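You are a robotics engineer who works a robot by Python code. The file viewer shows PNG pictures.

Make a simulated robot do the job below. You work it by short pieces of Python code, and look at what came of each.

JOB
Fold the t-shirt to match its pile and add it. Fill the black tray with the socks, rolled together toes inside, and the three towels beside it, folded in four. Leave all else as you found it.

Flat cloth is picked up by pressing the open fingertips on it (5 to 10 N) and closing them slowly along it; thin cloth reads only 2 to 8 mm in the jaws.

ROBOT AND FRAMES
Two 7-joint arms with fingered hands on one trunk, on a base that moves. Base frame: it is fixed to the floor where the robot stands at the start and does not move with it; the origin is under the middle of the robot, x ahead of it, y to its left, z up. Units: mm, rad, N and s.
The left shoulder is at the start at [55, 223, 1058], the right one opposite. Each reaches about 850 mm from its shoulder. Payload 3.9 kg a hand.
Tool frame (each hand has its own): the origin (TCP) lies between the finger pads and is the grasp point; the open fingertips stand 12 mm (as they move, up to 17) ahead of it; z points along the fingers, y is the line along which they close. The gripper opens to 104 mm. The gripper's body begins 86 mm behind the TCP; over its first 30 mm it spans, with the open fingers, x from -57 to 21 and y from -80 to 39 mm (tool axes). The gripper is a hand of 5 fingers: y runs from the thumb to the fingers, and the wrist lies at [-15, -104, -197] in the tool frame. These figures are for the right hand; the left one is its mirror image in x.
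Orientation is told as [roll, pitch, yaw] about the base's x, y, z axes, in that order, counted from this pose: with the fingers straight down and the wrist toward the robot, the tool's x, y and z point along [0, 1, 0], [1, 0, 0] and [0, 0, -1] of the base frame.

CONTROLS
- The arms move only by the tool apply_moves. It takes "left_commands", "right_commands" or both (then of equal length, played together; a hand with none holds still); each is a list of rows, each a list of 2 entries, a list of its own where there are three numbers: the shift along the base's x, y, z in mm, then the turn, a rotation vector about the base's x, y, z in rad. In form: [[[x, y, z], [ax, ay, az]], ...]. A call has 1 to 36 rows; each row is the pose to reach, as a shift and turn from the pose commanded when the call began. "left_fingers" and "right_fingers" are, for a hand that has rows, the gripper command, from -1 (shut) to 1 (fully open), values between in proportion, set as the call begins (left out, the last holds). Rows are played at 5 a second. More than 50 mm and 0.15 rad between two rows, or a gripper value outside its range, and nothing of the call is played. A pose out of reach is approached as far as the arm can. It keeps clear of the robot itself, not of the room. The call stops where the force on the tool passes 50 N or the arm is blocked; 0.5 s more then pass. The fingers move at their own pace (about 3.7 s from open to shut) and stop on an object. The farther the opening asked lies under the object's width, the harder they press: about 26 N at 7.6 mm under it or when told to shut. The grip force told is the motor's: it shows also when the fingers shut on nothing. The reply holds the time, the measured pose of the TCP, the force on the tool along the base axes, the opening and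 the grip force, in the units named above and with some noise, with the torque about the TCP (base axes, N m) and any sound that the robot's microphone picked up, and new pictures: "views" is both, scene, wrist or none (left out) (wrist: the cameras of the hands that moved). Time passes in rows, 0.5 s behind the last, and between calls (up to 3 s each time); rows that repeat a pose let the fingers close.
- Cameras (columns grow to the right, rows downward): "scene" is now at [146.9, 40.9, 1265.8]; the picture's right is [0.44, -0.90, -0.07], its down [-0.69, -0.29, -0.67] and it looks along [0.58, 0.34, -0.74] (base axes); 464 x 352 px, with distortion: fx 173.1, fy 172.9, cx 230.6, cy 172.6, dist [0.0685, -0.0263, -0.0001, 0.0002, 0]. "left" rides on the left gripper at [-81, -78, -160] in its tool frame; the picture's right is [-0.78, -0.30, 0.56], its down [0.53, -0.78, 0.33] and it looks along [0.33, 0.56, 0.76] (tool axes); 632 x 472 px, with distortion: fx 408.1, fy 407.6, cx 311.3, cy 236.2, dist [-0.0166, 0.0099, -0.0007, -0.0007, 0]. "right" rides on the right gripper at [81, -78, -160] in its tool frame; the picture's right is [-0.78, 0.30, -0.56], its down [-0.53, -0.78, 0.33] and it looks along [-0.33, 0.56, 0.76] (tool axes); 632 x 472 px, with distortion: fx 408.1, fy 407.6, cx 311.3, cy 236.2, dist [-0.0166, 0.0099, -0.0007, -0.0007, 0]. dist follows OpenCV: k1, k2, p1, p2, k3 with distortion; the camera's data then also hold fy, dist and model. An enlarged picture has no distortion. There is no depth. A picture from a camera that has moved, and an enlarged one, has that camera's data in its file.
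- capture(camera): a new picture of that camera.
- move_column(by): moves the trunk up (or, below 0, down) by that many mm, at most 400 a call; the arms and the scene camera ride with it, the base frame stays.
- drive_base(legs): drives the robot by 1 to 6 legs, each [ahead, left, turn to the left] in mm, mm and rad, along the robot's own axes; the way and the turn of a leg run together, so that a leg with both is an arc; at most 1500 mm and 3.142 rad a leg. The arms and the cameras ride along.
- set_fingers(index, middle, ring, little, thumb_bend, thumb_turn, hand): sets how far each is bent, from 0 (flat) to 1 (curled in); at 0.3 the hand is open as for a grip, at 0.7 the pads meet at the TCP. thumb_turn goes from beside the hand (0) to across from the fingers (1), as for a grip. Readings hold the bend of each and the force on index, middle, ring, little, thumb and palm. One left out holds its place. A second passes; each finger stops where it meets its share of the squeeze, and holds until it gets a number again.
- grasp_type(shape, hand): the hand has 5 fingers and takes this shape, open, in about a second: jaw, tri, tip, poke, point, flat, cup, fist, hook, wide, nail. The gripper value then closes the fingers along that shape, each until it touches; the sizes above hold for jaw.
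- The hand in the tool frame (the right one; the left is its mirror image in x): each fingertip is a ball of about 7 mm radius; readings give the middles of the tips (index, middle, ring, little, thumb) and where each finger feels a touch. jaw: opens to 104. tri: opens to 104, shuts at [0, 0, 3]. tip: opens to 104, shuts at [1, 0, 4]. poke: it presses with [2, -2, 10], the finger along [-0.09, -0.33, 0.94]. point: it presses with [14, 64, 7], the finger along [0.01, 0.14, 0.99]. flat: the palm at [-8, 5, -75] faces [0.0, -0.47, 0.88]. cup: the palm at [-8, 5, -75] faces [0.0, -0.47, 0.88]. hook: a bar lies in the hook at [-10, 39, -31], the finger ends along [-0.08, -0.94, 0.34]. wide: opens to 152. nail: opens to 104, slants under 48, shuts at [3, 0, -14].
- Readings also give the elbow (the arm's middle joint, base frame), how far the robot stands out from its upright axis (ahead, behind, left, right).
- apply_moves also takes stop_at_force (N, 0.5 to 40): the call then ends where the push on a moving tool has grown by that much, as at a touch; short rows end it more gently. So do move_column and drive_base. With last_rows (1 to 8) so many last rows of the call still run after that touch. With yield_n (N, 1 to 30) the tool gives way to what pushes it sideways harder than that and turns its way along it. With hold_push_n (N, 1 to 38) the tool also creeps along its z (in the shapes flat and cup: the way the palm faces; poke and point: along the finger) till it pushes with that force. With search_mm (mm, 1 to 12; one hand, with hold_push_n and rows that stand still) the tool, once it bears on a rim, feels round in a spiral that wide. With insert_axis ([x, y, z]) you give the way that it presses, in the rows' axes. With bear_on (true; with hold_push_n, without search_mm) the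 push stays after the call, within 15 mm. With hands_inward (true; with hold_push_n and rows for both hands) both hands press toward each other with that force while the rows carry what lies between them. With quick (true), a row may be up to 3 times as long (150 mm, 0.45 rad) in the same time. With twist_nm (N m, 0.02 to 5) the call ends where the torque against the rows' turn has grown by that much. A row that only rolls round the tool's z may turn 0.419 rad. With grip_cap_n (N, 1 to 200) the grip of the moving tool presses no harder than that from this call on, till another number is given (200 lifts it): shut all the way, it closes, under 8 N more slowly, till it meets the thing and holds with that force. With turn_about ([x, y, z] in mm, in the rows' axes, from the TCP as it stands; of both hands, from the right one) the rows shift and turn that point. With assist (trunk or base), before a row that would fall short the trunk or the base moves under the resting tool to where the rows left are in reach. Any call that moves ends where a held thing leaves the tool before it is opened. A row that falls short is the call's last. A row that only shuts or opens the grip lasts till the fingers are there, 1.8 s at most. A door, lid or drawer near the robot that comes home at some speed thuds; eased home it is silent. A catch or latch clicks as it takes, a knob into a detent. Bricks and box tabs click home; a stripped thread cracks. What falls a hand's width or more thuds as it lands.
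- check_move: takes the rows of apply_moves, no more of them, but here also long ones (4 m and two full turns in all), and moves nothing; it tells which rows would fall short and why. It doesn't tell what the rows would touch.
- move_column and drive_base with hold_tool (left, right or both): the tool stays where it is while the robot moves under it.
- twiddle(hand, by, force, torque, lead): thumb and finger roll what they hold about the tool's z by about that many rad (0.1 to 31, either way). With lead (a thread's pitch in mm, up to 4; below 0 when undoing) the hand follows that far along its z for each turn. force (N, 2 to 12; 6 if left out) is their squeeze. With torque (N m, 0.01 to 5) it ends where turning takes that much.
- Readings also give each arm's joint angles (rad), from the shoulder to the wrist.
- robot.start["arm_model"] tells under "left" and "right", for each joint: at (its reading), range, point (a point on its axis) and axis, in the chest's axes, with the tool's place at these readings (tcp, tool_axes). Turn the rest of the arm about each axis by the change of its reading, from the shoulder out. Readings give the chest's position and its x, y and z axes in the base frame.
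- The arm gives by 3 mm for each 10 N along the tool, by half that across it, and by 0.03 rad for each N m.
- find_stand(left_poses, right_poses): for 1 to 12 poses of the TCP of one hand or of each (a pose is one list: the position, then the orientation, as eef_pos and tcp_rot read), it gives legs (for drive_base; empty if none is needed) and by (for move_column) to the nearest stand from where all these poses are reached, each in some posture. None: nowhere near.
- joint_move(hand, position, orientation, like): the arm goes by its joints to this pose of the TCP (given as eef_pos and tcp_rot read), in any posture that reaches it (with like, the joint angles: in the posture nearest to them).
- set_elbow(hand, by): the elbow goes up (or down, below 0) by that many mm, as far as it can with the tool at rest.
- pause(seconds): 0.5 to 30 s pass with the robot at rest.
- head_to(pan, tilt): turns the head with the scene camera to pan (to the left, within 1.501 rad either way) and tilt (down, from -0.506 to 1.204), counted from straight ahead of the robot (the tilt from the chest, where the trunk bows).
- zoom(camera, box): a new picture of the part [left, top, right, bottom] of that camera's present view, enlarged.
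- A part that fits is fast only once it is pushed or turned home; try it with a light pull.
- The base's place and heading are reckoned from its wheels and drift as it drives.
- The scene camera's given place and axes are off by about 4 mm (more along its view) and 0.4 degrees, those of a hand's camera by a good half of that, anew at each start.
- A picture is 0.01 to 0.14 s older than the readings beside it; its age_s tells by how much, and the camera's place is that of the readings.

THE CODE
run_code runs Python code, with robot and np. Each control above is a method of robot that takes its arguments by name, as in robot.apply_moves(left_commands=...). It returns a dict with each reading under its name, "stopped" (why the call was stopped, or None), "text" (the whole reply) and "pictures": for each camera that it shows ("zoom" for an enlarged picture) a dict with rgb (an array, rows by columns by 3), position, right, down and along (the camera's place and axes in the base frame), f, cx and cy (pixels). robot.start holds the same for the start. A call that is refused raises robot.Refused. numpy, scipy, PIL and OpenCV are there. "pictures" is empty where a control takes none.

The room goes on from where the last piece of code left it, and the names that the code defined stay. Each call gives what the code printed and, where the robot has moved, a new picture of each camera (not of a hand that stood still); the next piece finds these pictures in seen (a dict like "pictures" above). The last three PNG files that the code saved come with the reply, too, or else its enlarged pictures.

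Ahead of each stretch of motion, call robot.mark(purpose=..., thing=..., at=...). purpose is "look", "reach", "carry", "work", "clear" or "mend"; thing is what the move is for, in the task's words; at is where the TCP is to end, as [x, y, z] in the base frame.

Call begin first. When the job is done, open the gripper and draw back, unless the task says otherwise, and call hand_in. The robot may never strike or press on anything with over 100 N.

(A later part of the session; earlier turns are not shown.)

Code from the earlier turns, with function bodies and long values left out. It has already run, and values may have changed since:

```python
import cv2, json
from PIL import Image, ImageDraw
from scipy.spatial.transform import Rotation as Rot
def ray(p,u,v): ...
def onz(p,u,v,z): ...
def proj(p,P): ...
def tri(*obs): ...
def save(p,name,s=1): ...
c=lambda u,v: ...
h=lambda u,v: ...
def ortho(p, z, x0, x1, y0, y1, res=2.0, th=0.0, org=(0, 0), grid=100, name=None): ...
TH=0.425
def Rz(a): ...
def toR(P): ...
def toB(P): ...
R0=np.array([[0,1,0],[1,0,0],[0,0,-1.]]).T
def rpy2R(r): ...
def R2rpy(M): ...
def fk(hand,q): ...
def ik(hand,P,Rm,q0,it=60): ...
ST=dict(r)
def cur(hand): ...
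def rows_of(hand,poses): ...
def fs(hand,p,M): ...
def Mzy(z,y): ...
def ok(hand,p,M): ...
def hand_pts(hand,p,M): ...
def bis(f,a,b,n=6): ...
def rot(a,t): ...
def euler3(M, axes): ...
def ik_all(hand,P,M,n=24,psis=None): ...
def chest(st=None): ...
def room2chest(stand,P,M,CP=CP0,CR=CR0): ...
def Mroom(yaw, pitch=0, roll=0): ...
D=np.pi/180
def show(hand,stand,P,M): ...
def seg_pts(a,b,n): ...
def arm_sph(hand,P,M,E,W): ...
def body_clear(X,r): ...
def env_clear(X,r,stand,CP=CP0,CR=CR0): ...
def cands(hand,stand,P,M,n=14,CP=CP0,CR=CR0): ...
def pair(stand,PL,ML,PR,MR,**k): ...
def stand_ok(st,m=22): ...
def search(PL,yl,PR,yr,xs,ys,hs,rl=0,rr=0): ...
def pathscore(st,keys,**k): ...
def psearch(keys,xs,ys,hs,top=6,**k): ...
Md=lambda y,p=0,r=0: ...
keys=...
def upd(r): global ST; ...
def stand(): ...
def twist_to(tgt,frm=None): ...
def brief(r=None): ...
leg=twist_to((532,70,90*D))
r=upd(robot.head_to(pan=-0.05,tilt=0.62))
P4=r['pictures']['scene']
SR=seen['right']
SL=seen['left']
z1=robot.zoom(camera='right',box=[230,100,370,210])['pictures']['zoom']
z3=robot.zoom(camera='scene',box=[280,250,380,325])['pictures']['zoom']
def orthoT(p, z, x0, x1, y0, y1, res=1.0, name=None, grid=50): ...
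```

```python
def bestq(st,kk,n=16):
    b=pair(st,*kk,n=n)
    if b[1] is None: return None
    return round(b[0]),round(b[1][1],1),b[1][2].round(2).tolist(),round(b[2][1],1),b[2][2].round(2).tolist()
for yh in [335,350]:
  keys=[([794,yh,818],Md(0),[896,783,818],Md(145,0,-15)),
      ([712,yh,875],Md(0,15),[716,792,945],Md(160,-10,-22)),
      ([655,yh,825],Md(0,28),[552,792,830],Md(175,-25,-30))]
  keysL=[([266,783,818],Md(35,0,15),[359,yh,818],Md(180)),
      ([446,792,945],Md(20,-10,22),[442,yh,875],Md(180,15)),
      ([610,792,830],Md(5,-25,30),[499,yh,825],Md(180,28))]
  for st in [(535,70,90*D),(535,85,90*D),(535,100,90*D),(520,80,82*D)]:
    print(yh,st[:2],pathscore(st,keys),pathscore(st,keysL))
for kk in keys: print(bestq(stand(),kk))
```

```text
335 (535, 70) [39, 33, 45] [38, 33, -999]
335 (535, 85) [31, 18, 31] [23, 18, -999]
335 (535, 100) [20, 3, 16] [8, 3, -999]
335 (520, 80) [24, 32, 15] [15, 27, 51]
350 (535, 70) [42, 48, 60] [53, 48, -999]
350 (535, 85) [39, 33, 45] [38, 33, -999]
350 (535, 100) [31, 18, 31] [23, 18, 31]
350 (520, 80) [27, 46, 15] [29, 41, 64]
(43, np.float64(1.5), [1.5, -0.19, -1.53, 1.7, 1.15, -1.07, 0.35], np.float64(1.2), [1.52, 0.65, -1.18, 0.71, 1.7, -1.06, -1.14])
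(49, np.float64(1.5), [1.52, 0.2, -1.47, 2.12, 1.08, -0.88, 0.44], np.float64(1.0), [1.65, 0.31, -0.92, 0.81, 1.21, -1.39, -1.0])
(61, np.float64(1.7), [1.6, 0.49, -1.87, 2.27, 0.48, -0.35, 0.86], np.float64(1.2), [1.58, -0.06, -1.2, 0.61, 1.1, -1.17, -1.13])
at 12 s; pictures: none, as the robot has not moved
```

```python
from scipy.interpolate import PchipInterpolator, CubicSpline
from scipy.spatial.transform import Slerp
def curR(hand):
    p,M=cur(hand); return toR(p),Rz(-TH)@M
def fv(op): return float(np.clip(op/52.-1,-1,1))
def plan(L=None,R=None,v=30.,w=0.11,ease=True,lin=False,nmin=1):
    H={k:[curR(k)]+[(np.array(p,float),M) for p,M in x] for k,x in (('left',L),('right',R)) if x}
    for k in H:
        for i in range(1,len(H[k])):
            if H[k][i][1] is None: H[k][i]=(H[k][i][0],H[k][i-1][1])
    m=len(next(iter(H.values())))
    dt=np.zeros(m-1)
    for k,x in H.items():
        assert len(x)==m
        for i in range(m-1):
            dt[i]=max(dt[i],np.linalg.norm(x[i+1][0]-x[i][0])/v,np.linalg.norm(Rot.from_matrix(x[i+1][1]@x[i][1].T).as_rotvec())/w,1e-3)
    T=np.r_[0,np.cumsum(dt)]
    n=max(nmin,int(np.ceil(T[-1]+(1.5 if ease else 0))))
    while True:
        if ease and n>3:
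            sp=np.ones(n);sp[0]=.55;sp[-1]=.35;sp[-2]=.7
        else: sp=np.ones(n)
        s=np.clip(np.cumsum(sp)/sp.sum()*T[-1],0,T[-1]);out={};okk=True
        for k,x in H.items():
            Pw=np.array([a for a,b in x])
            Ps=(np.stack([np.interp(s,T,Pw[:,j]) for j in range(3)],1) if lin or m==2 else PchipInterpolator(T,Pw)(s))
            Ms=Slerp(T,Rot.from_matrix([b for a,b in x]))(s).as_matrix()
            out[k]=list(zip(Ps,Ms))
            if np.linalg.norm(np.diff(np.vstack([Pw[:1],Ps]),axis=0),axis=1).max()>48: okk=False
            Ma=[x[0][1]]+list(Ms)
            if max(np.linalg.norm(Rot.from_matrix(Ma[i+1]@Ma[i].T).as_rotvec()) for i in range(n))>0.145: okk=False
        if okk: return out
        n+=1
def torows(hand,poses): return rows_of(hand,[(toB(p),Rz(TH)@M) for p,M in poses])
def chk(pl):
    n=len(next(iter(pl.values())));idx=np.unique(np.linspace(0,n-1,min(n,36)).round().astype(int))
    q=robot.check_move(**{k+'_commands':torows(k,[x[i] for i in idx]) for k,x in pl.items()})
    return [l for l in q['text'].split('\n') if 'fingertips' not in l]
def run(pl,lf=None,rf=None,hold=0,quiet=False,force=False,**kw):
    if not force:
        c_=chk(pl)
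        if any('fall short' in l and 'row' in l for l in c_): 
            print(c_); raise RuntimeError('would fall short')
    pl={k:x+[x[-1]]*hold for k,x in pl.items()}
    n=len(next(iter(pl.values())));nc=int(np.ceil(n/36));sz=int(np.ceil(n/nc))
    for i in range(0,n,sz):
        a={k+'_commands':torows(k,x[i:i+sz]) for k,x in pl.items()}
        if lf is not None and i==0: a['left_fingers']=fv(lf)
        if rf is not None and i==0: a['right_fingers']=fv(rf)
        r=upd(robot.apply_moves(**a,**kw))
        if r.get('stopped'): break
    if not quiet: brief(r)
    return r
def jm(hand,P,M,like=None):
    a=dict(hand=hand,position=toB(P).tolist(),orientation=R2rpy(Rz(TH)@M).tolist())
    if like is not None: a['like']=list(map(float,like))
    return upd(robot.joint_move(**a))
def mark(p,t,at): robot.mark(purpose=p,thing=t,at=[round(float(x),1) for x in toB(at)])
kk=([780,365,900],Md(0),[880,775,915],Md(145,0,-15))
b=bestq(stand(),kk);print(b)
mark('reach','t-shirt sleeve',kk[2])
r=jm('right',kk[2],kk[3],b[4]);brief(r)
mark('reach','t-shirt hem',kk[0])
r=jm('left',kk[0],kk[1],b[2]);brief(r)
```

```text
(41, np.float64(1.7), [1.82, -0.14, -1.52, 1.72, 1.46, -0.98, 0.35], np.float64(1.0), [1.58, 0.64, -0.92, 0.83, 1.45, -1.29, -0.98])
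L [  78.6  397.6 1315.5] ypr [89. -0. -0.] F [-0.1  0.4  0. ] open 103.6 grip 0.0 ff [0.0, 0.0, 0.1, 0.0, 0.0, 0.0] q [ 0.34  2.28  0.57  1.17  2.15 -1.78  0.03] elb [  69.  102. 1277.]
R [880.1 775.2 914.6] ypr [145.  -0. -15.] F [-0.4 -0.  -0.2] open 104.0 grip 0.1 ff [0.1, 0.1, 0.1, 0.0, 0.1, 0.0] q [ 1.57  0.6  -0.84  0.77  1.39 -1.32 -1.02] elb [ 934.  394. 1026.]
stand 535 70 89.6 chest z 1063.1 t 17.3
L [780.  364.7 899.7] ypr [-0.  0. -0.] F [0.4 0.1 0. ] open 103.6 grip 0.0 ff [0.0, 0.1, 0.0, 0.0, 0.0, 0.0] q [ 1.85 -0.13 -1.54  1.71  1.48 -0.95  0.35] elb [ 377.  442. 1097.]
R [881.4 775.4 914.3] ypr [145.  -0. -15.] F [-0.5  0.2 -0.1] open 104.0 grip 0.0 ff [0.0, 0.1, 0.0, 0.0, 0.0, 0.1] q [ 1.57  0.6  -0.85  0.78  1.39 -1.32 -1.01] elb [ 934.  393. 1027.]
stand 535 70 89.6 chest z 1064.2 t 23.3
at 23 s; pictures: scene, right, left
```

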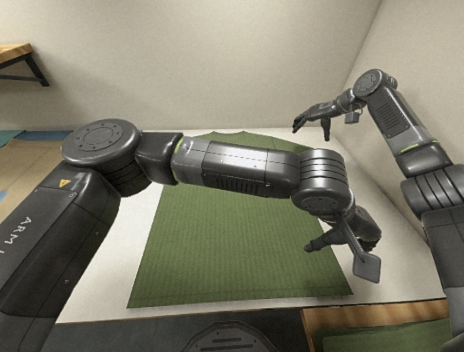

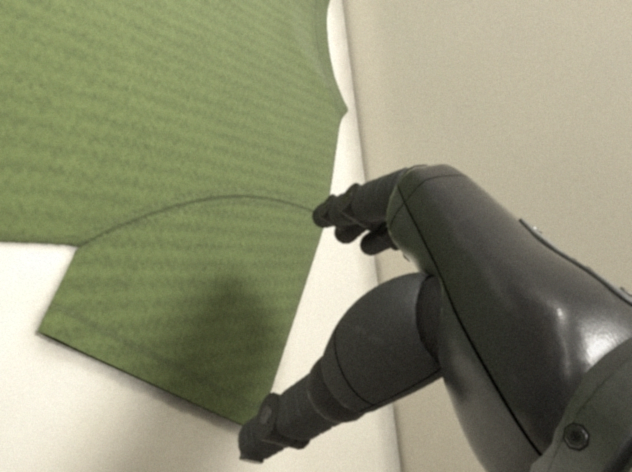

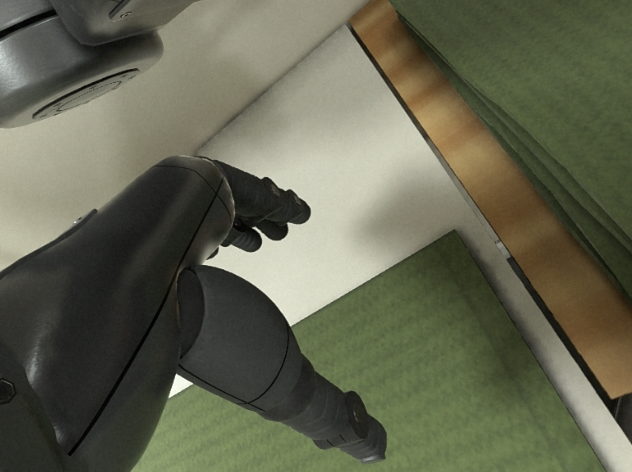

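```python
A,B=seen['left'],seen['right']
def oz(p,u,v,z): return toR(onz(p,u,v,z)).round(1)
def tr(*o):
    X,e=tri(*o); return toR(X).round(1),e
print('hem',tr((A,455.5,229.5),(z3,518/1.5,306/1.5)))
for z in [800,805]:
    print(z,'hem',oz(A,455.5,229.5,z),oz(A,291,326,z),'sleeve low',oz(B,39,331,z),'edge',oz(B,240,424,z),'pit',oz(B,77,246,z),'collar',oz(B,347,110,z))
print('collar',tr((B,347,110),(z1,541/1.3,446/1.3)))
print(pathscore(stand(),[([795,345,818],Md(0),[896,783,818],Md(147,0,-15))]))
```

```text
hem (array([824.2, 301.2, 805.2]), [3.3, 3.3])
800 hem [829.4 299.3 800. ] [831.4 443.6 800. ] sleeve low [877.6 698.  800. ] edge [956.5 819.8 800. ] pit [832.7 716.4 800. ] collar [ 664.6 1001.6  800. ]
805 hem [827.  299.1 805. ] [828.9 440.6 805. ] sleeve low [877.6 696.7 805. ] edge [954.9 816.  805. ] pit [833.6 714.8 805. ] collar [668.9 994.1 805. ]
collar (array([ 662.4, 1005.8,  797.6]), [0.4, 0.4])
[42]
at 23 s; pictures: none, as the robot has not moved
```

```python
def tips(hand):
    p,M=curR(hand); return (p+np.array(ST[hand+'_fingertips'])@M.T).round(1)
def still(hands,n): return {k:[curR(k)]*n for k in hands}
mark('reach','t-shirt side',[801,345,818])
MR=Md(147,-2,-15)
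r=run(plan(L=[([801,345,833],Md(0))],R=[(np.array([902,785,817])-16*MR[:,2],MR)],v=10),lf=36,rf=36)
print(tips('left'),tips('right'),ST['left_fingertips'])
```

```text
["left joints allow a turn about the tool's z of: [1.047, -0.873]", "right joints allow a turn about the tool's z of: [2.094, -0.175]"]
L [800.7 345.  833.5] ypr [-0. -0.  0.] F [-0.1  0.3 -0.1] open 36.3 grip 0.1 ff [0.1, 0.0, 0.0, 0.1, 0.0, 0.1] q [ 1.7  -0.21 -1.63  1.69  1.28 -0.92  0.43] elb [ 402.  438. 1049.]
R [897.8 781.2 833.2] ypr [147.  -2. -15.] F [-0.6  0.3  0.1] open 35.1 grip 0.0 ff [0.1, 0.0, 0.0, 0.0, 0.0, 0.0] q [ 1.47  0.56 -0.83  0.64  1.38 -1.23 -1.18] elb [922. 396. 998.]
stand 535 70 89.6 chest z 1064.0 t 26.7
[[825.1 339.  829.4]
 [826.  354.9 829.3]
 [827.2 371.8 833.8]
 [828.6 387.  845.8]
 [774.8 345.4 830.7]] [[874.5 791.4 827.2]
 [884.1 804.9 831.2]
 [890.5 817.7 839.6]
 [894.8 828.9 854.8]
 [919.6 766.8 832.3]] [[-5.9, 24.5, 4.0], [10.0, 25.3, 4.2], [26.9, 26.5, -0.3], [42.1, 27.9, -12.3], [0.4, -25.9, 2.9]]
at 27 s; pictures: scene, right, left
```

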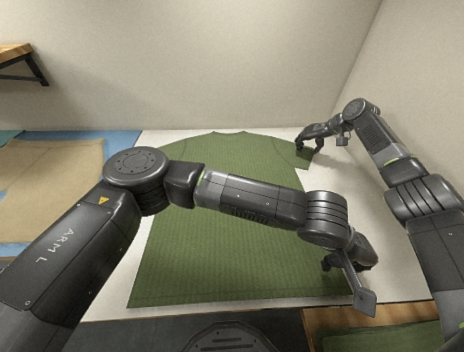

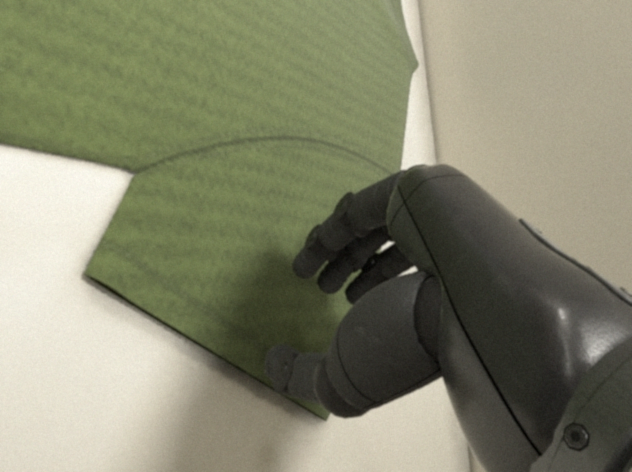

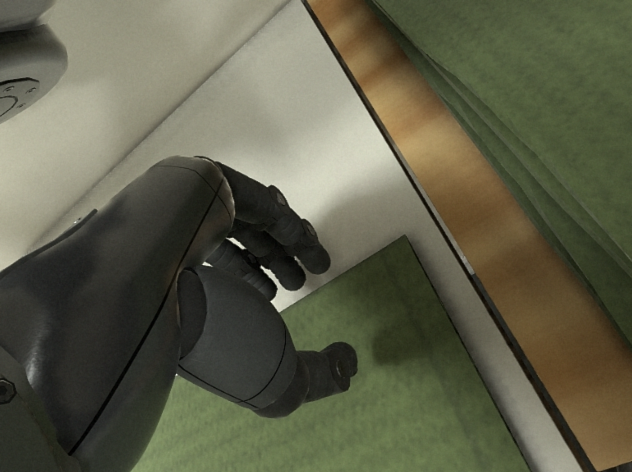

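```python
A2,B2=seen['left'],seen['right']
print(tr((A,455.5,229.5),(A2,406,235.5)),tr((B,39,331),(B2,83,274)))
MR=Md(147,3.5,-15)
r=run(plan(L=[([801,345,821],Md(0,1))],R=[([901.5,784.5,822],MR)],v=6,ease=False),hold=5,hold_push_n=6)
print(tips('left'),tips('right'))
```

```text
(array([829.6, 299.4, 799.5]), [0.0, 0.0]) (array([877.2, 699.7, 791.3]), [0.6, 0.6])
["left joints allow a turn about the tool's z of: [1.047, -0.873]", "right joints allow a turn about the tool's z of: [2.094, 0.0]"]
L [802.  345.2 813.4] ypr [-0.  1.  0.] F [0.1 0.7 6.2] open 35.5 grip 0.1 ff [0.0, 0.0, 0.0, 0.1, 0.0, 0.0] q [ 1.66 -0.2  -1.66  1.68  1.23 -0.88  0.43] elb [ 402.  437. 1034.]
R [902.2 787.  814.9] ypr [147.   4. -15.] F [-0.5 -1.4  6.4] open 35.5 grip 0.1 ff [0.0, 0.0, 0.1, 0.0, 0.0, 0.0] q [ 1.43  0.55 -0.76  0.56  1.46 -1.17 -1.31] elb [921. 395. 987.]
stand 535 69 89.6 chest z 1064.1 t 28.7
[[826.5 339.3 809.7]
 [827.4 355.2 809.5]
 [828.5 372.1 814. ]
 [829.8 387.3 826. ]
 [776.1 345.7 810.2]] [[878.4 797.3 811.4]
 [888.3 810.7 815.4]
 [895.2 823.  824. ]
 [900.7 833.3 839.4]
 [923.9 772.9 811.4]]
at 29 s; pictures: scene, right, left
```

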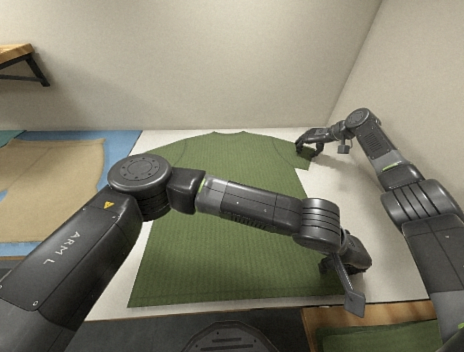

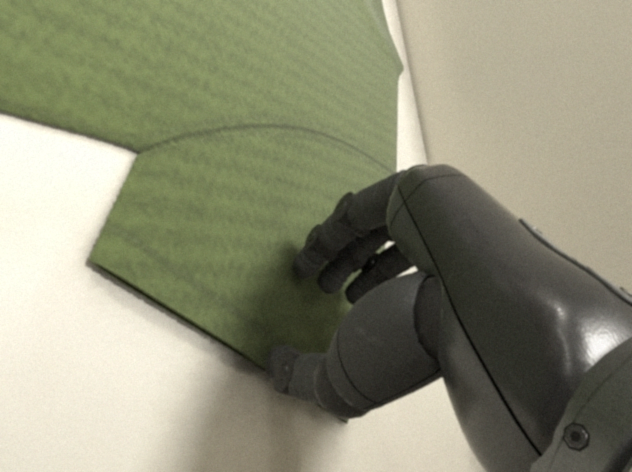

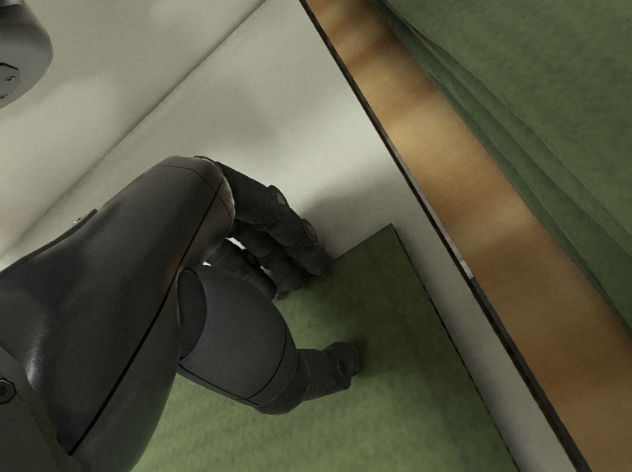

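```python
def pinch(shifts,n=7,hold=3,push=6,**kw):
    pl={}
    for k,s in shifts.items():
        p,M=curR(k); y=M[:,1].copy(); y[2]=0; y/=np.linalg.norm(y)
        pl[k]=[(p+y*s*(i+1)/n,M) for i in range(n)]
    return run(pl,lf=0 if 'left' in pl else None,rf=0 if 'right' in pl else None,hold=hold,hold_push_n=push,force=True,**kw)
mark('work','t-shirt side',[786,345,813])
r=pinch({'left':-15,'right':15})
print(tips('left'),tips('right'))
```

```text
STOPPED stopped in row 10 (left hand): the force on the tool passed its limit at 82 N (the readings are from after the stop); the commanded pose is now the measured one
["left joints allow a turn about the tool's z of: [1.222, -1.047]", "right joints allow a turn about the tool's z of: [2.269, 0.0]", 'stops so far: 1, the hardest at 82 N', 'stopped in row 10 (left hand): the force on the tool passed its limit at 82 N (the readings are from after the stop); the commanded pose is now the measured one']
L [785.6 344.7 814.4] ypr [0. 1. 0.] F [0.4 0.4 1.4] open 0.0 grip 26.3 ff [0.1, 0.1, 0.0, 0.0, 0.0, 0.0] q [ 1.66 -0.16 -1.66  1.74  1.22 -0.89  0.45] elb [ 386.  441. 1034.]
R [890.1 797.4 814.1] ypr [147.   4. -15.] F [-0.7 -0.9  1.6] open 0.0 grip 26.2 ff [0.1, 0.0, 0.0, 0.0, 0.1, 0.1] q [ 1.45  0.5  -0.76  0.5   1.45 -1.16 -1.33] elb [907. 403. 992.]
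stand 535 70 89.6 chest z 1063.9 t 31.6
[[792.2 338.3 810.1]
 [789.5 356.3 809.4]
 [786.1 373.  812.9]
 [787.5 387.1 826.6]
 [777.7 344.8 810.5]] [[885.6 794.7 808.9]
 [894.1 808.7 813.4]
 [904.4 819.5 819.5]
 [910.4 829.1 836.6]
 [898.1 793.7 810.9]]
at 32 s; hardest force stop 82 N; pictures: scene, right, left
```

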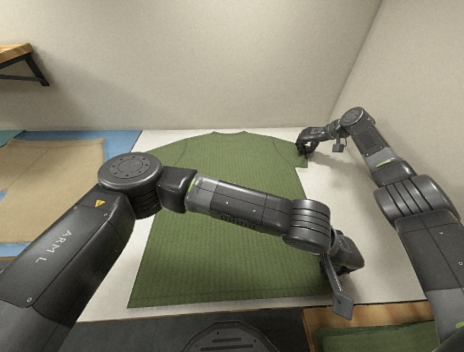

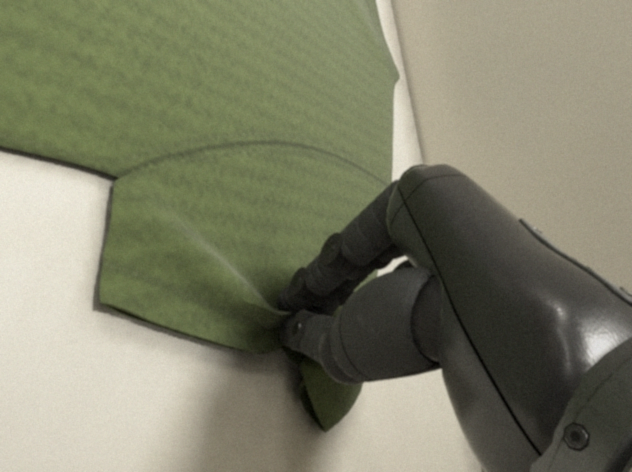

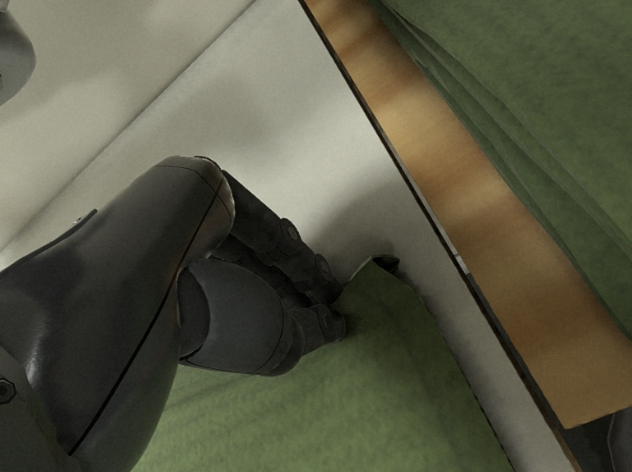

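```python
mark('work','t-shirt side',[720,345,875])
r=run(plan(L=[([778,345,850],Md(0,6))],R=[([862,797,885],Md(150,0,-18))],v=16))
```

```text
["left joints allow a turn about the tool's z of: [1.396, -1.222]", "right joints allow a turn about the tool's z of: [2.793, -0.175]", 'stops so far: 1, the hardest at 82 N']
L [777.4 345.  849.5] ypr [-0.  6. -0.] F [-0.2 -0.1 -0.2] open 0.0 grip 25.6 ff [0.0, 0.0, 0.1, 0.0, 0.0, 0.0] q [ 1.61 -0.08 -1.56  1.84  1.16 -0.92  0.45] elb [ 361.  445. 1022.]
R [862.4 796.2 884.1] ypr [150.  -0. -18.] F [-0.7 -0.2 -0.4] open 0.0 grip 25.5 ff [0.0, 0.0, 0.0, 0.1, 0.1, 0.0] q [ 1.53  0.52 -0.82  0.68  1.36 -1.26 -1.17] elb [ 910.  406. 1016.]
stand 535 69 89.6 chest z 1064.3 t 35.2
at 36 s; pictures: scene, right, left
```

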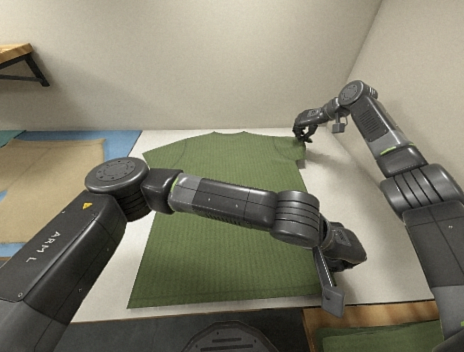

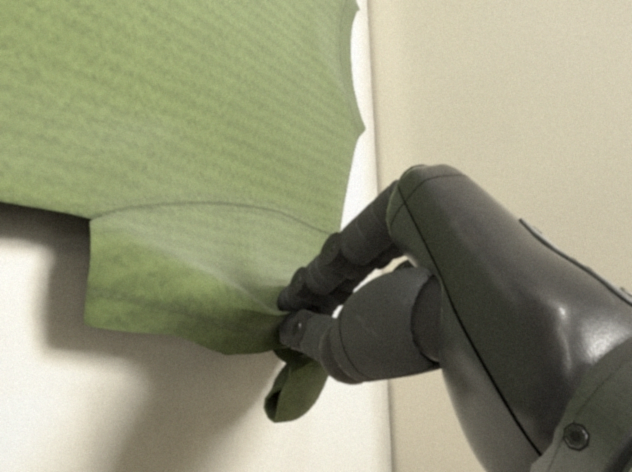

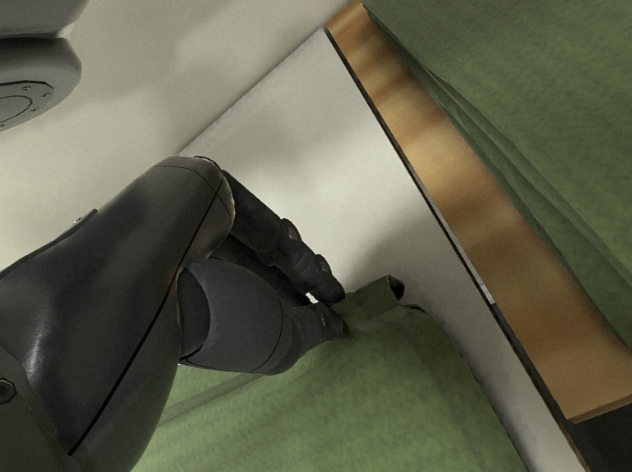

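```python
mark('work','t-shirt side',[654,345,826])
Lw=[([755,345,868],Md(0,10)),([716,345,876],Md(0,16)),([676,345,858],Md(0,24)),([654,345,828],Md(0,30))]
Rw=[([810,795,935],Md(155,-4,-20)),([722,794,960],Md(161,-11,-23)),([620,793,925],Md(169,-20,-27)),([558,792,836],Md(176,-28,-30))]
r=run(plan(L=Lw,R=Rw,v=24))
def zm(cam,box,name=None,s=1.5):
    z=robot.zoom(camera=cam,box=box)['pictures']['zoom']
    if name: save(z,name,s)
    return z
z=zm('scene',[130,100,370,320],'a.png',2)
```

```text
["left joints allow a turn about the tool's z of: [1.571, -1.571]", "right joints allow a turn about the tool's z of: [2.443, 0.0]", 'stops so far: 1, the hardest at 82 N']
L [654.4 344.9 827.6] ypr [-0. 30. -0.] F [0.6 0.7 0.1] open 0.0 grip 25.6 ff [0.0, 0.0, 0.1, 0.1, 0.1, 0.0] q [ 1.29  0.54 -1.57  2.27  0.83 -0.5   0.34] elb [164. 388. 934.]
R [558.5 791.7 836.5] ypr [176. -28. -30.] F [-1.   0.8 -0.1] open 0.0 grip 25.7 ff [0.0, 0.0, 0.1, 0.0, 0.0, 0.0] q [ 1.64 -0.07 -1.35  0.56  1.23 -1.15 -1.16] elb [ 720.  443. 1035.]
stand 535 70 89.6 chest z 1064.5 t 40.9
at 41 s; pictures: scene, right, left, a.png
```

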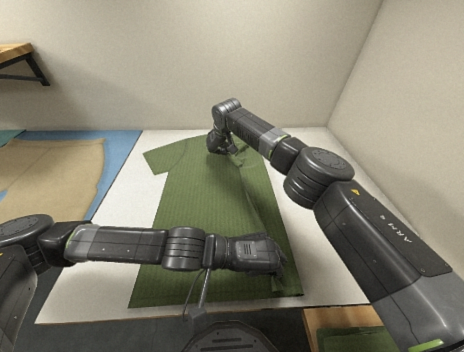

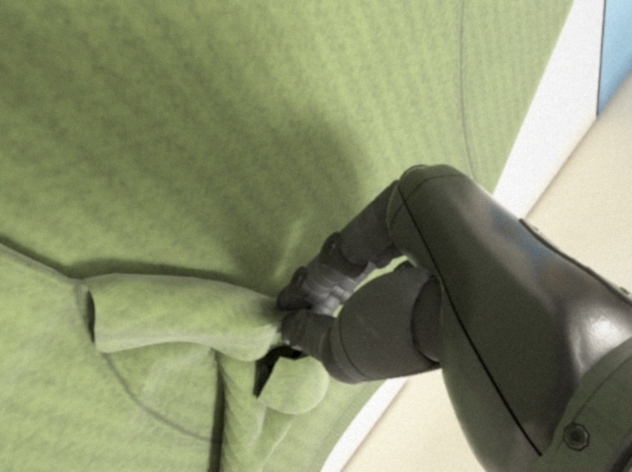

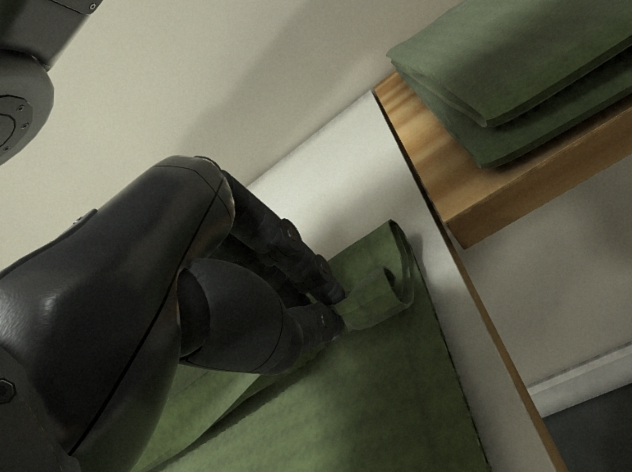

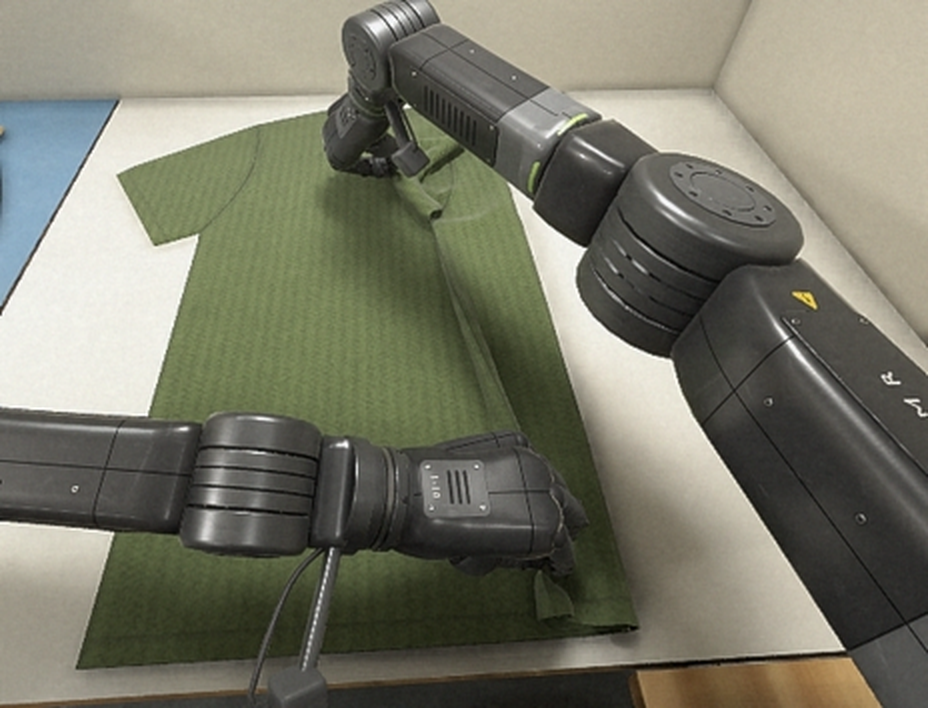

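```python
A,B=seen['left'],seen['right']
print('crease L cam',oz(A,392,220,808),oz(A,330,257,808),oz(A,412,262,802))
print('scene',[oz(z,u/2,v/2,806) for u,v in [(638,628),(575,385),(525,230),(508,180),(78,668),(197,235)]])
print('ref', oz(P4,354,293,803),oz(P4,128,306,803))
zz=zm('left',[270,170,470,370],'a.png',1.5)
zz=zm('right',[40,200,380,472],'b.png',1.5)
```

```text
crease L cam [728.  305.7 808. ] [732.  353.4 808. ] [687.9 304.1 802. ]
scene [array([710.8, 308.2, 806. ]), array([719.4, 496.6, 806. ]), array([717.1, 703.5, 806. ]), array([715. , 797.3, 806. ]), array([335.7, 308.6, 806. ]), array([334.2, 715.3, 806. ])]
ref [822.1 304.7 803. ] [332.2 310.4 803. ]
at 41 s; pictures: a.png, b.png
```

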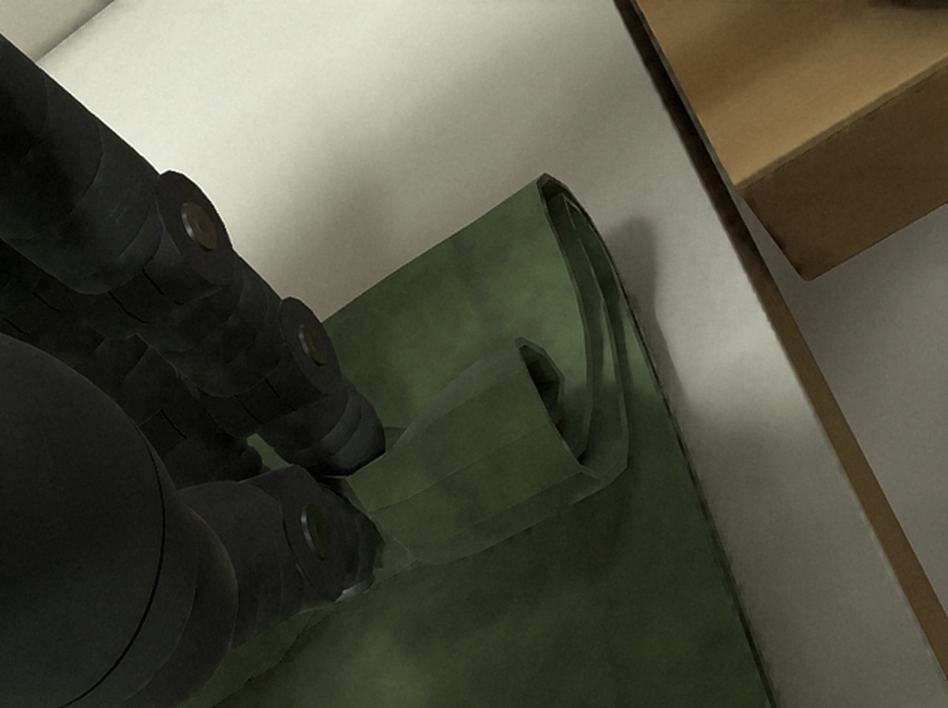

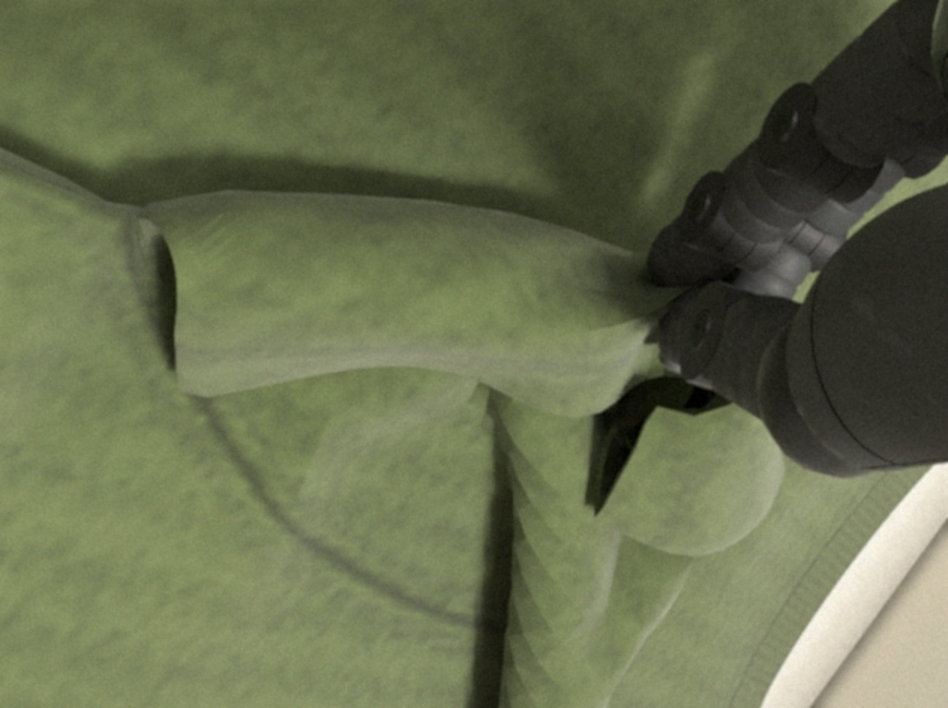

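```python
mark('clear','t-shirt side',[560,345,880])
ML_=Md(0,20);MR_=Md(176,-20,-28)
pl=plan(L=[([654,345,820],Md(0,24))],R=[([556,792,823],Md(176,-24,-29))],v=4,ease=False,nmin=4)
a={'left':pl['left'][-1],'right':pl['right'][-1]}
n=9
pl['left']+=[(np.array([654-70*(i+1)/n,345,819.]),Md(0,24-8*(i+1)/n)) for i in range(n)]+[(np.array([572,345,832.]),Md(0,16)),(np.array([560,345,855.]),Md(0,16)),(np.array([552,345,875.]),Md(0,16))]
pl['right']+=[(np.array([556-70*(i+1)/n,792-25*(i+1)/n,822.]),Md(176-6*(i+1)/n,-24+8*(i+1)/n,-29)) for i in range(n)]+[(np.array([478,762,838.]),Md(168,-16,-29)),(np.array([476,756,865.]),Md(166,-16,-29)),(np.array([478,750,895.]),Md(164,-16,-29))]
r=run(pl,lf=18,rf=18)
z=zm('scene',[130,100,370,320],'a.png',2)
```

```text
["left joints allow a turn about the tool's z of: [3.665, -0.175]", "right joints allow a turn about the tool's z of: [1.92, -0.349]", 'stops so far: 1, the hardest at 82 N']
L [551.7 344.8 875.5] ypr [-0. 16.  0.] F [-0.   0.1 -0.4] open 15.5 grip 0.1 ff [0.0, 0.0, 0.0, 0.0, 0.0, 0.0] q [ 1.66  0.8  -1.59  2.46  1.35 -0.64  0.17] elb [  95.  368. 1041.]
R [478.1 749.3 894.8] ypr [164. -16. -29.] F [-0.7  0.3  0.4] open 18.1 grip 0.0 ff [0.1, 0.0, 0.0, 0.0, 0.0, 0.0] q [ 1.76 -0.06 -1.46  0.81  1.31 -1.13 -0.63] elb [ 721.  443. 1070.]
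stand 535 69 89.6 chest z 1063.9 t 44.6
at 45 s; pictures: scene, right, left, a.png
```

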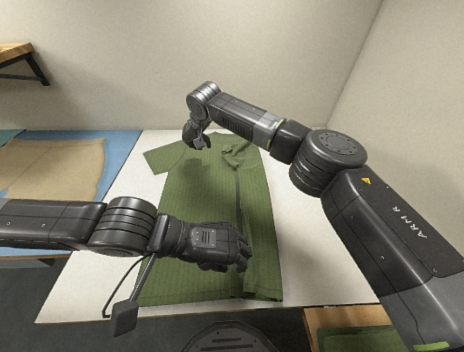

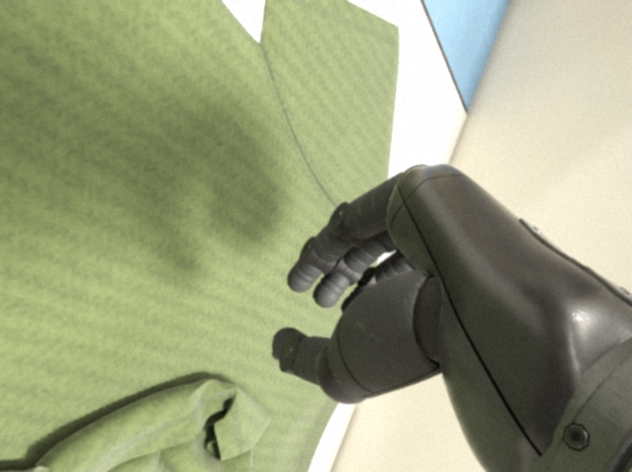

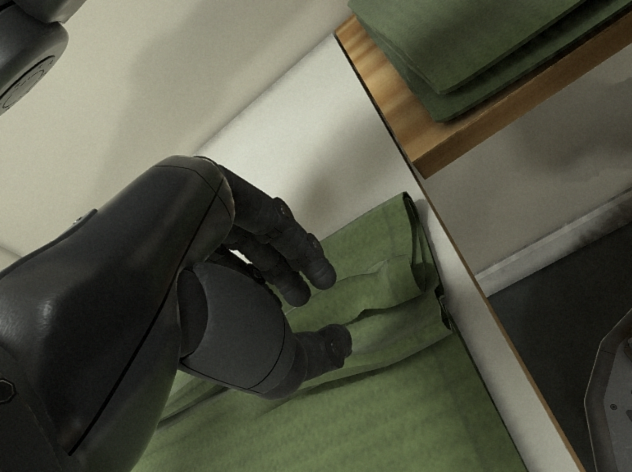

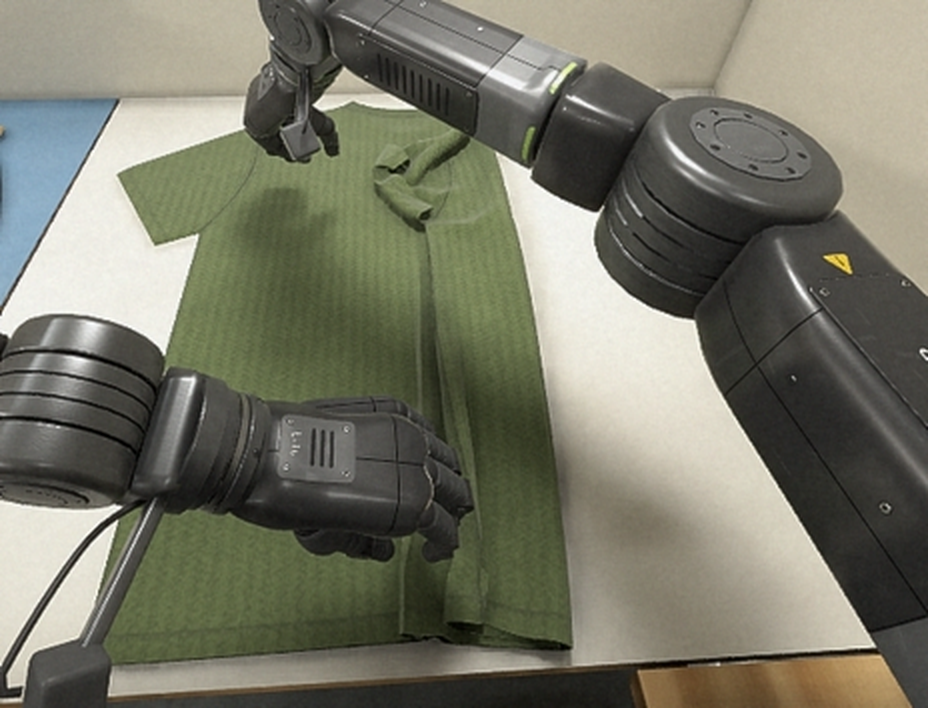

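```python
A,B=seen['left'],seen['right']
zz=zm('left',[300,170,500,390],'a.png',1.5)
zs=zm('scene',[200,125,280,185],'b.png',2)
orthoT(z,806,300,800,270,1030,res=0.8,name='c.png');
```

```text
at 45 s; pictures: a.png, b.png, c.png
```

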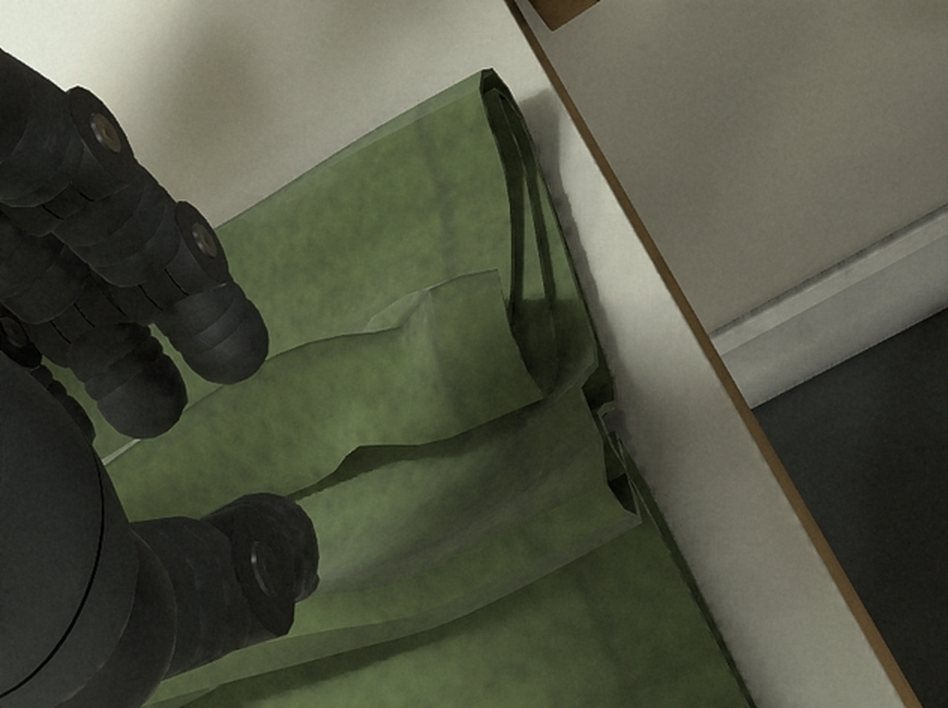

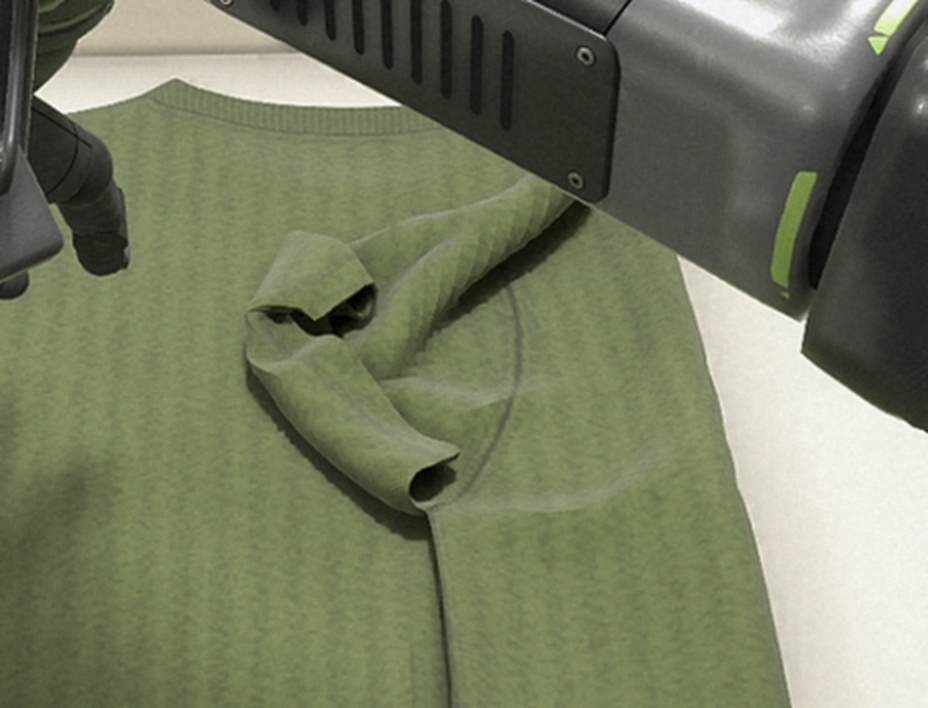

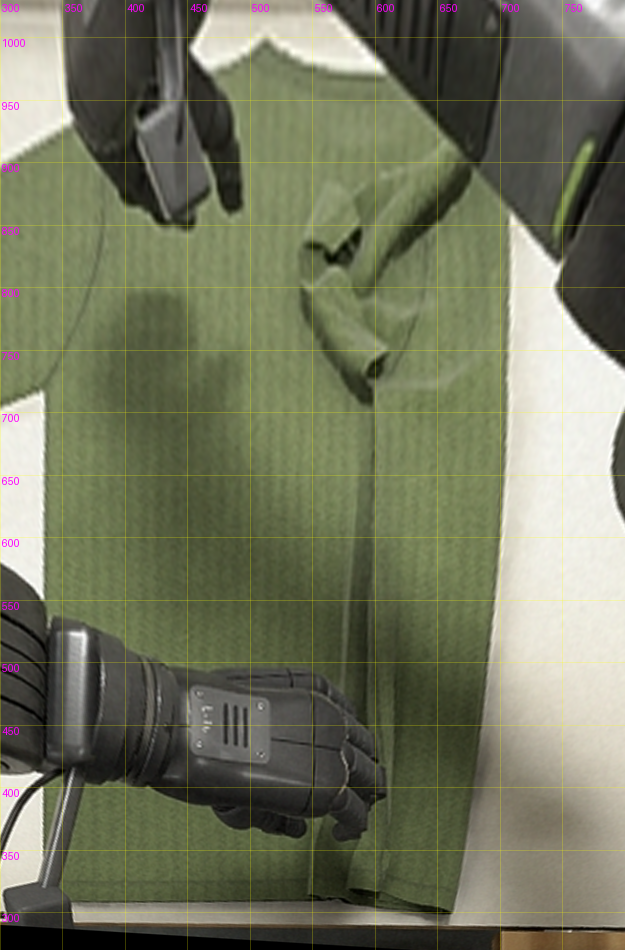

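```python
for nm,u,v,zz_ in [('crease',488,70,812),('crease2',230,225,810),('fb edge',497,270,818),('fb edge2',250,360,818),('fb nose',545,400,815),('pleat nose',640,520,810),('pleat2',350,640,808),('hem',740,690,803)]:
    print(nm,oz(zz if False else A,*proj(A,onz(robot_zoom_left:=None or A,0,0,0))[0],zz_) if False else '',end='')
ZL=zm('left',[300,170,500,390]);ZS=zs
for nm,u,v,zz_ in [('crease',488,70,812),('crease2',230,225,810),('fb edge',497,270,818),('fb edge2',250,360,818),('fb nose',545,400,815),('pleat nose',640,520,810),('pleat2',350,640,808),('hem',740,690,803)]:
    print(nm,oz(ZL,u/1.5,v/1.5,zz_))
ZR=zm('right',[130,340,330,472],'a.png',1.5)
```

```text
crease crease2 fb edge fb edge2 fb nose pleat nose pleat2 hem crease [666.3 295.  812. ]
crease2 [674.7 369.4 810. ]
fb edge [607.3 310.3 818. ]
fb edge2 [622.5 367.9 818. ]
fb nose [577.4 312.6 815. ]
pleat nose [550.9 307.3 810. ]
pleat2 [557.2 365.6 808. ]
hem [522.5 305.9 803. ]
at 45 s; pictures: a.png
```

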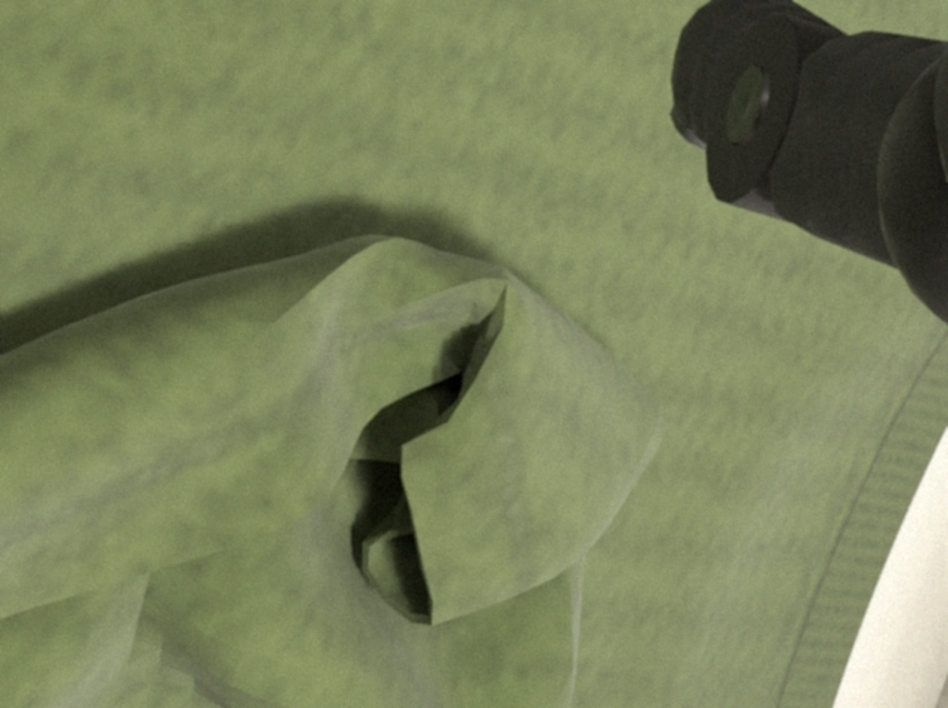

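```python
print('tip',tr((ZR,432/1.5,622/1.5),(ZS,375/2,286/2)))
print('mid',tr((ZR,402/1.5,446/1.5),(ZS,302/2,308/2)))
print('nose',tr((ZR,507/1.5,285/1.5),(ZS,248/2,311/2)))
mark('mend','t-shirt side',[645,335,820])
r=run(plan(L=[([610,340,865],Md(0,6)),([646,335,832],Md(0,0))],v=22),lf=12,quiet=True)
r=run(still(['left'],5),hold_push_n=2.5,force=True)
```

```text
tip (array([588.1, 826.6, 819.6]), [0.1, 0.1])
mid (array([559.1, 792.5, 834.3]), [2.1, 2.1])
nose (array([540.6, 812.2, 820.3]), [0.6, 0.6])
["left joints allow a turn about the tool's z of: [1.222, -1.92]", 'stops so far: 1, the hardest at 82 N']
L [646.2 334.7 826.9] ypr [ 0.  0. -0.] F [0.2 0.  0.3] open 11.8 grip 0.0 ff [0.0, 0.0, 0.0, 0.0, 0.0, 0.0] q [ 1.7   0.24 -1.66  2.2   1.19 -0.92  0.51] elb [ 256.  446. 1046.]
R [478.2 749.4 894.8] ypr [164. -16. -29.] F [-0.9  0.1 -0.1] open 18.1 grip 0.1 ff [0.1, 0.0, 0.0, 0.0, 0.0, 0.0] q [ 1.76 -0.06 -1.46  0.81  1.31 -1.13 -0.63] elb [ 721.  443. 1070.]
stand 535 70 89.6 chest z 1063.4 t 47.7
at 48 s; pictures: scene, left
```

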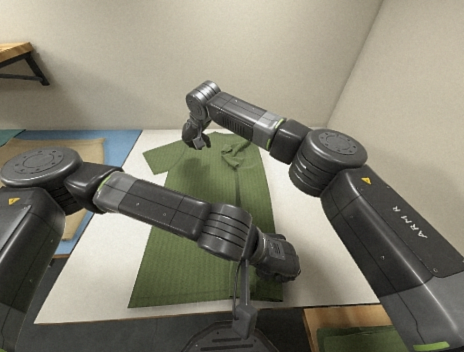

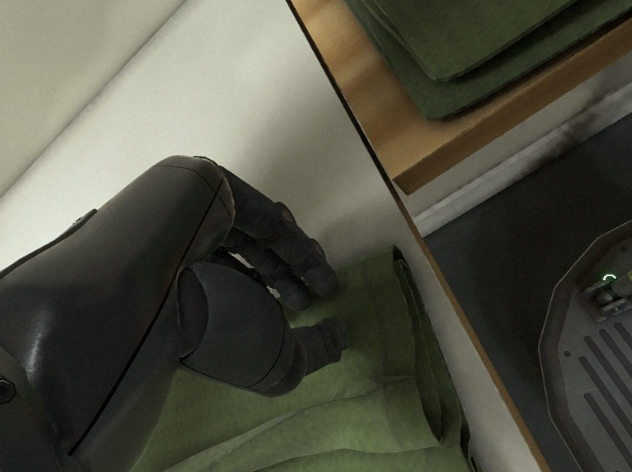

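```python
mark('mend','t-shirt side',[700,342,817])
pl={'left':[(np.array([646,335,z_]),Md(0)) for z_ in (821,818,816.5,816.5)]+[(np.array([646+54*(i+1)/10,335+7*(i+1)/10,816.5]),Md(0)) for i in range(10)]}
r=run(pl)
zz=zm('left',[300,200,560,472],'a.png',1.5)
```

```text
["left joints allow a turn about the tool's z of: [0.698, -1.396]", 'stops so far: 1, the hardest at 82 N']
L [700.2 342.5 816.4] ypr [ 0.  0. -0.] F [-0.3  0.3  0.7] open 12.2 grip 0.1 ff [0.0, 0.0, 0.0, 0.0, 0.0, 0.0] q [ 1.66  0.08 -1.66  2.02  1.18 -0.92  0.5 ] elb [ 309.  450. 1035.]
R [478.2 749.5 894.5] ypr [164. -16. -29.] F [-0.9 -0.1 -0.1] open 18.1 grip 0.0 ff [0.0, 0.0, 0.0, 0.0, 0.1, 0.0] q [ 1.76 -0.07 -1.46  0.81  1.31 -1.13 -0.63] elb [ 720.  444. 1070.]
stand 535 70 89.6 chest z 1063.4 t 51.7
at 52 s; pictures: scene, left, a.png
```

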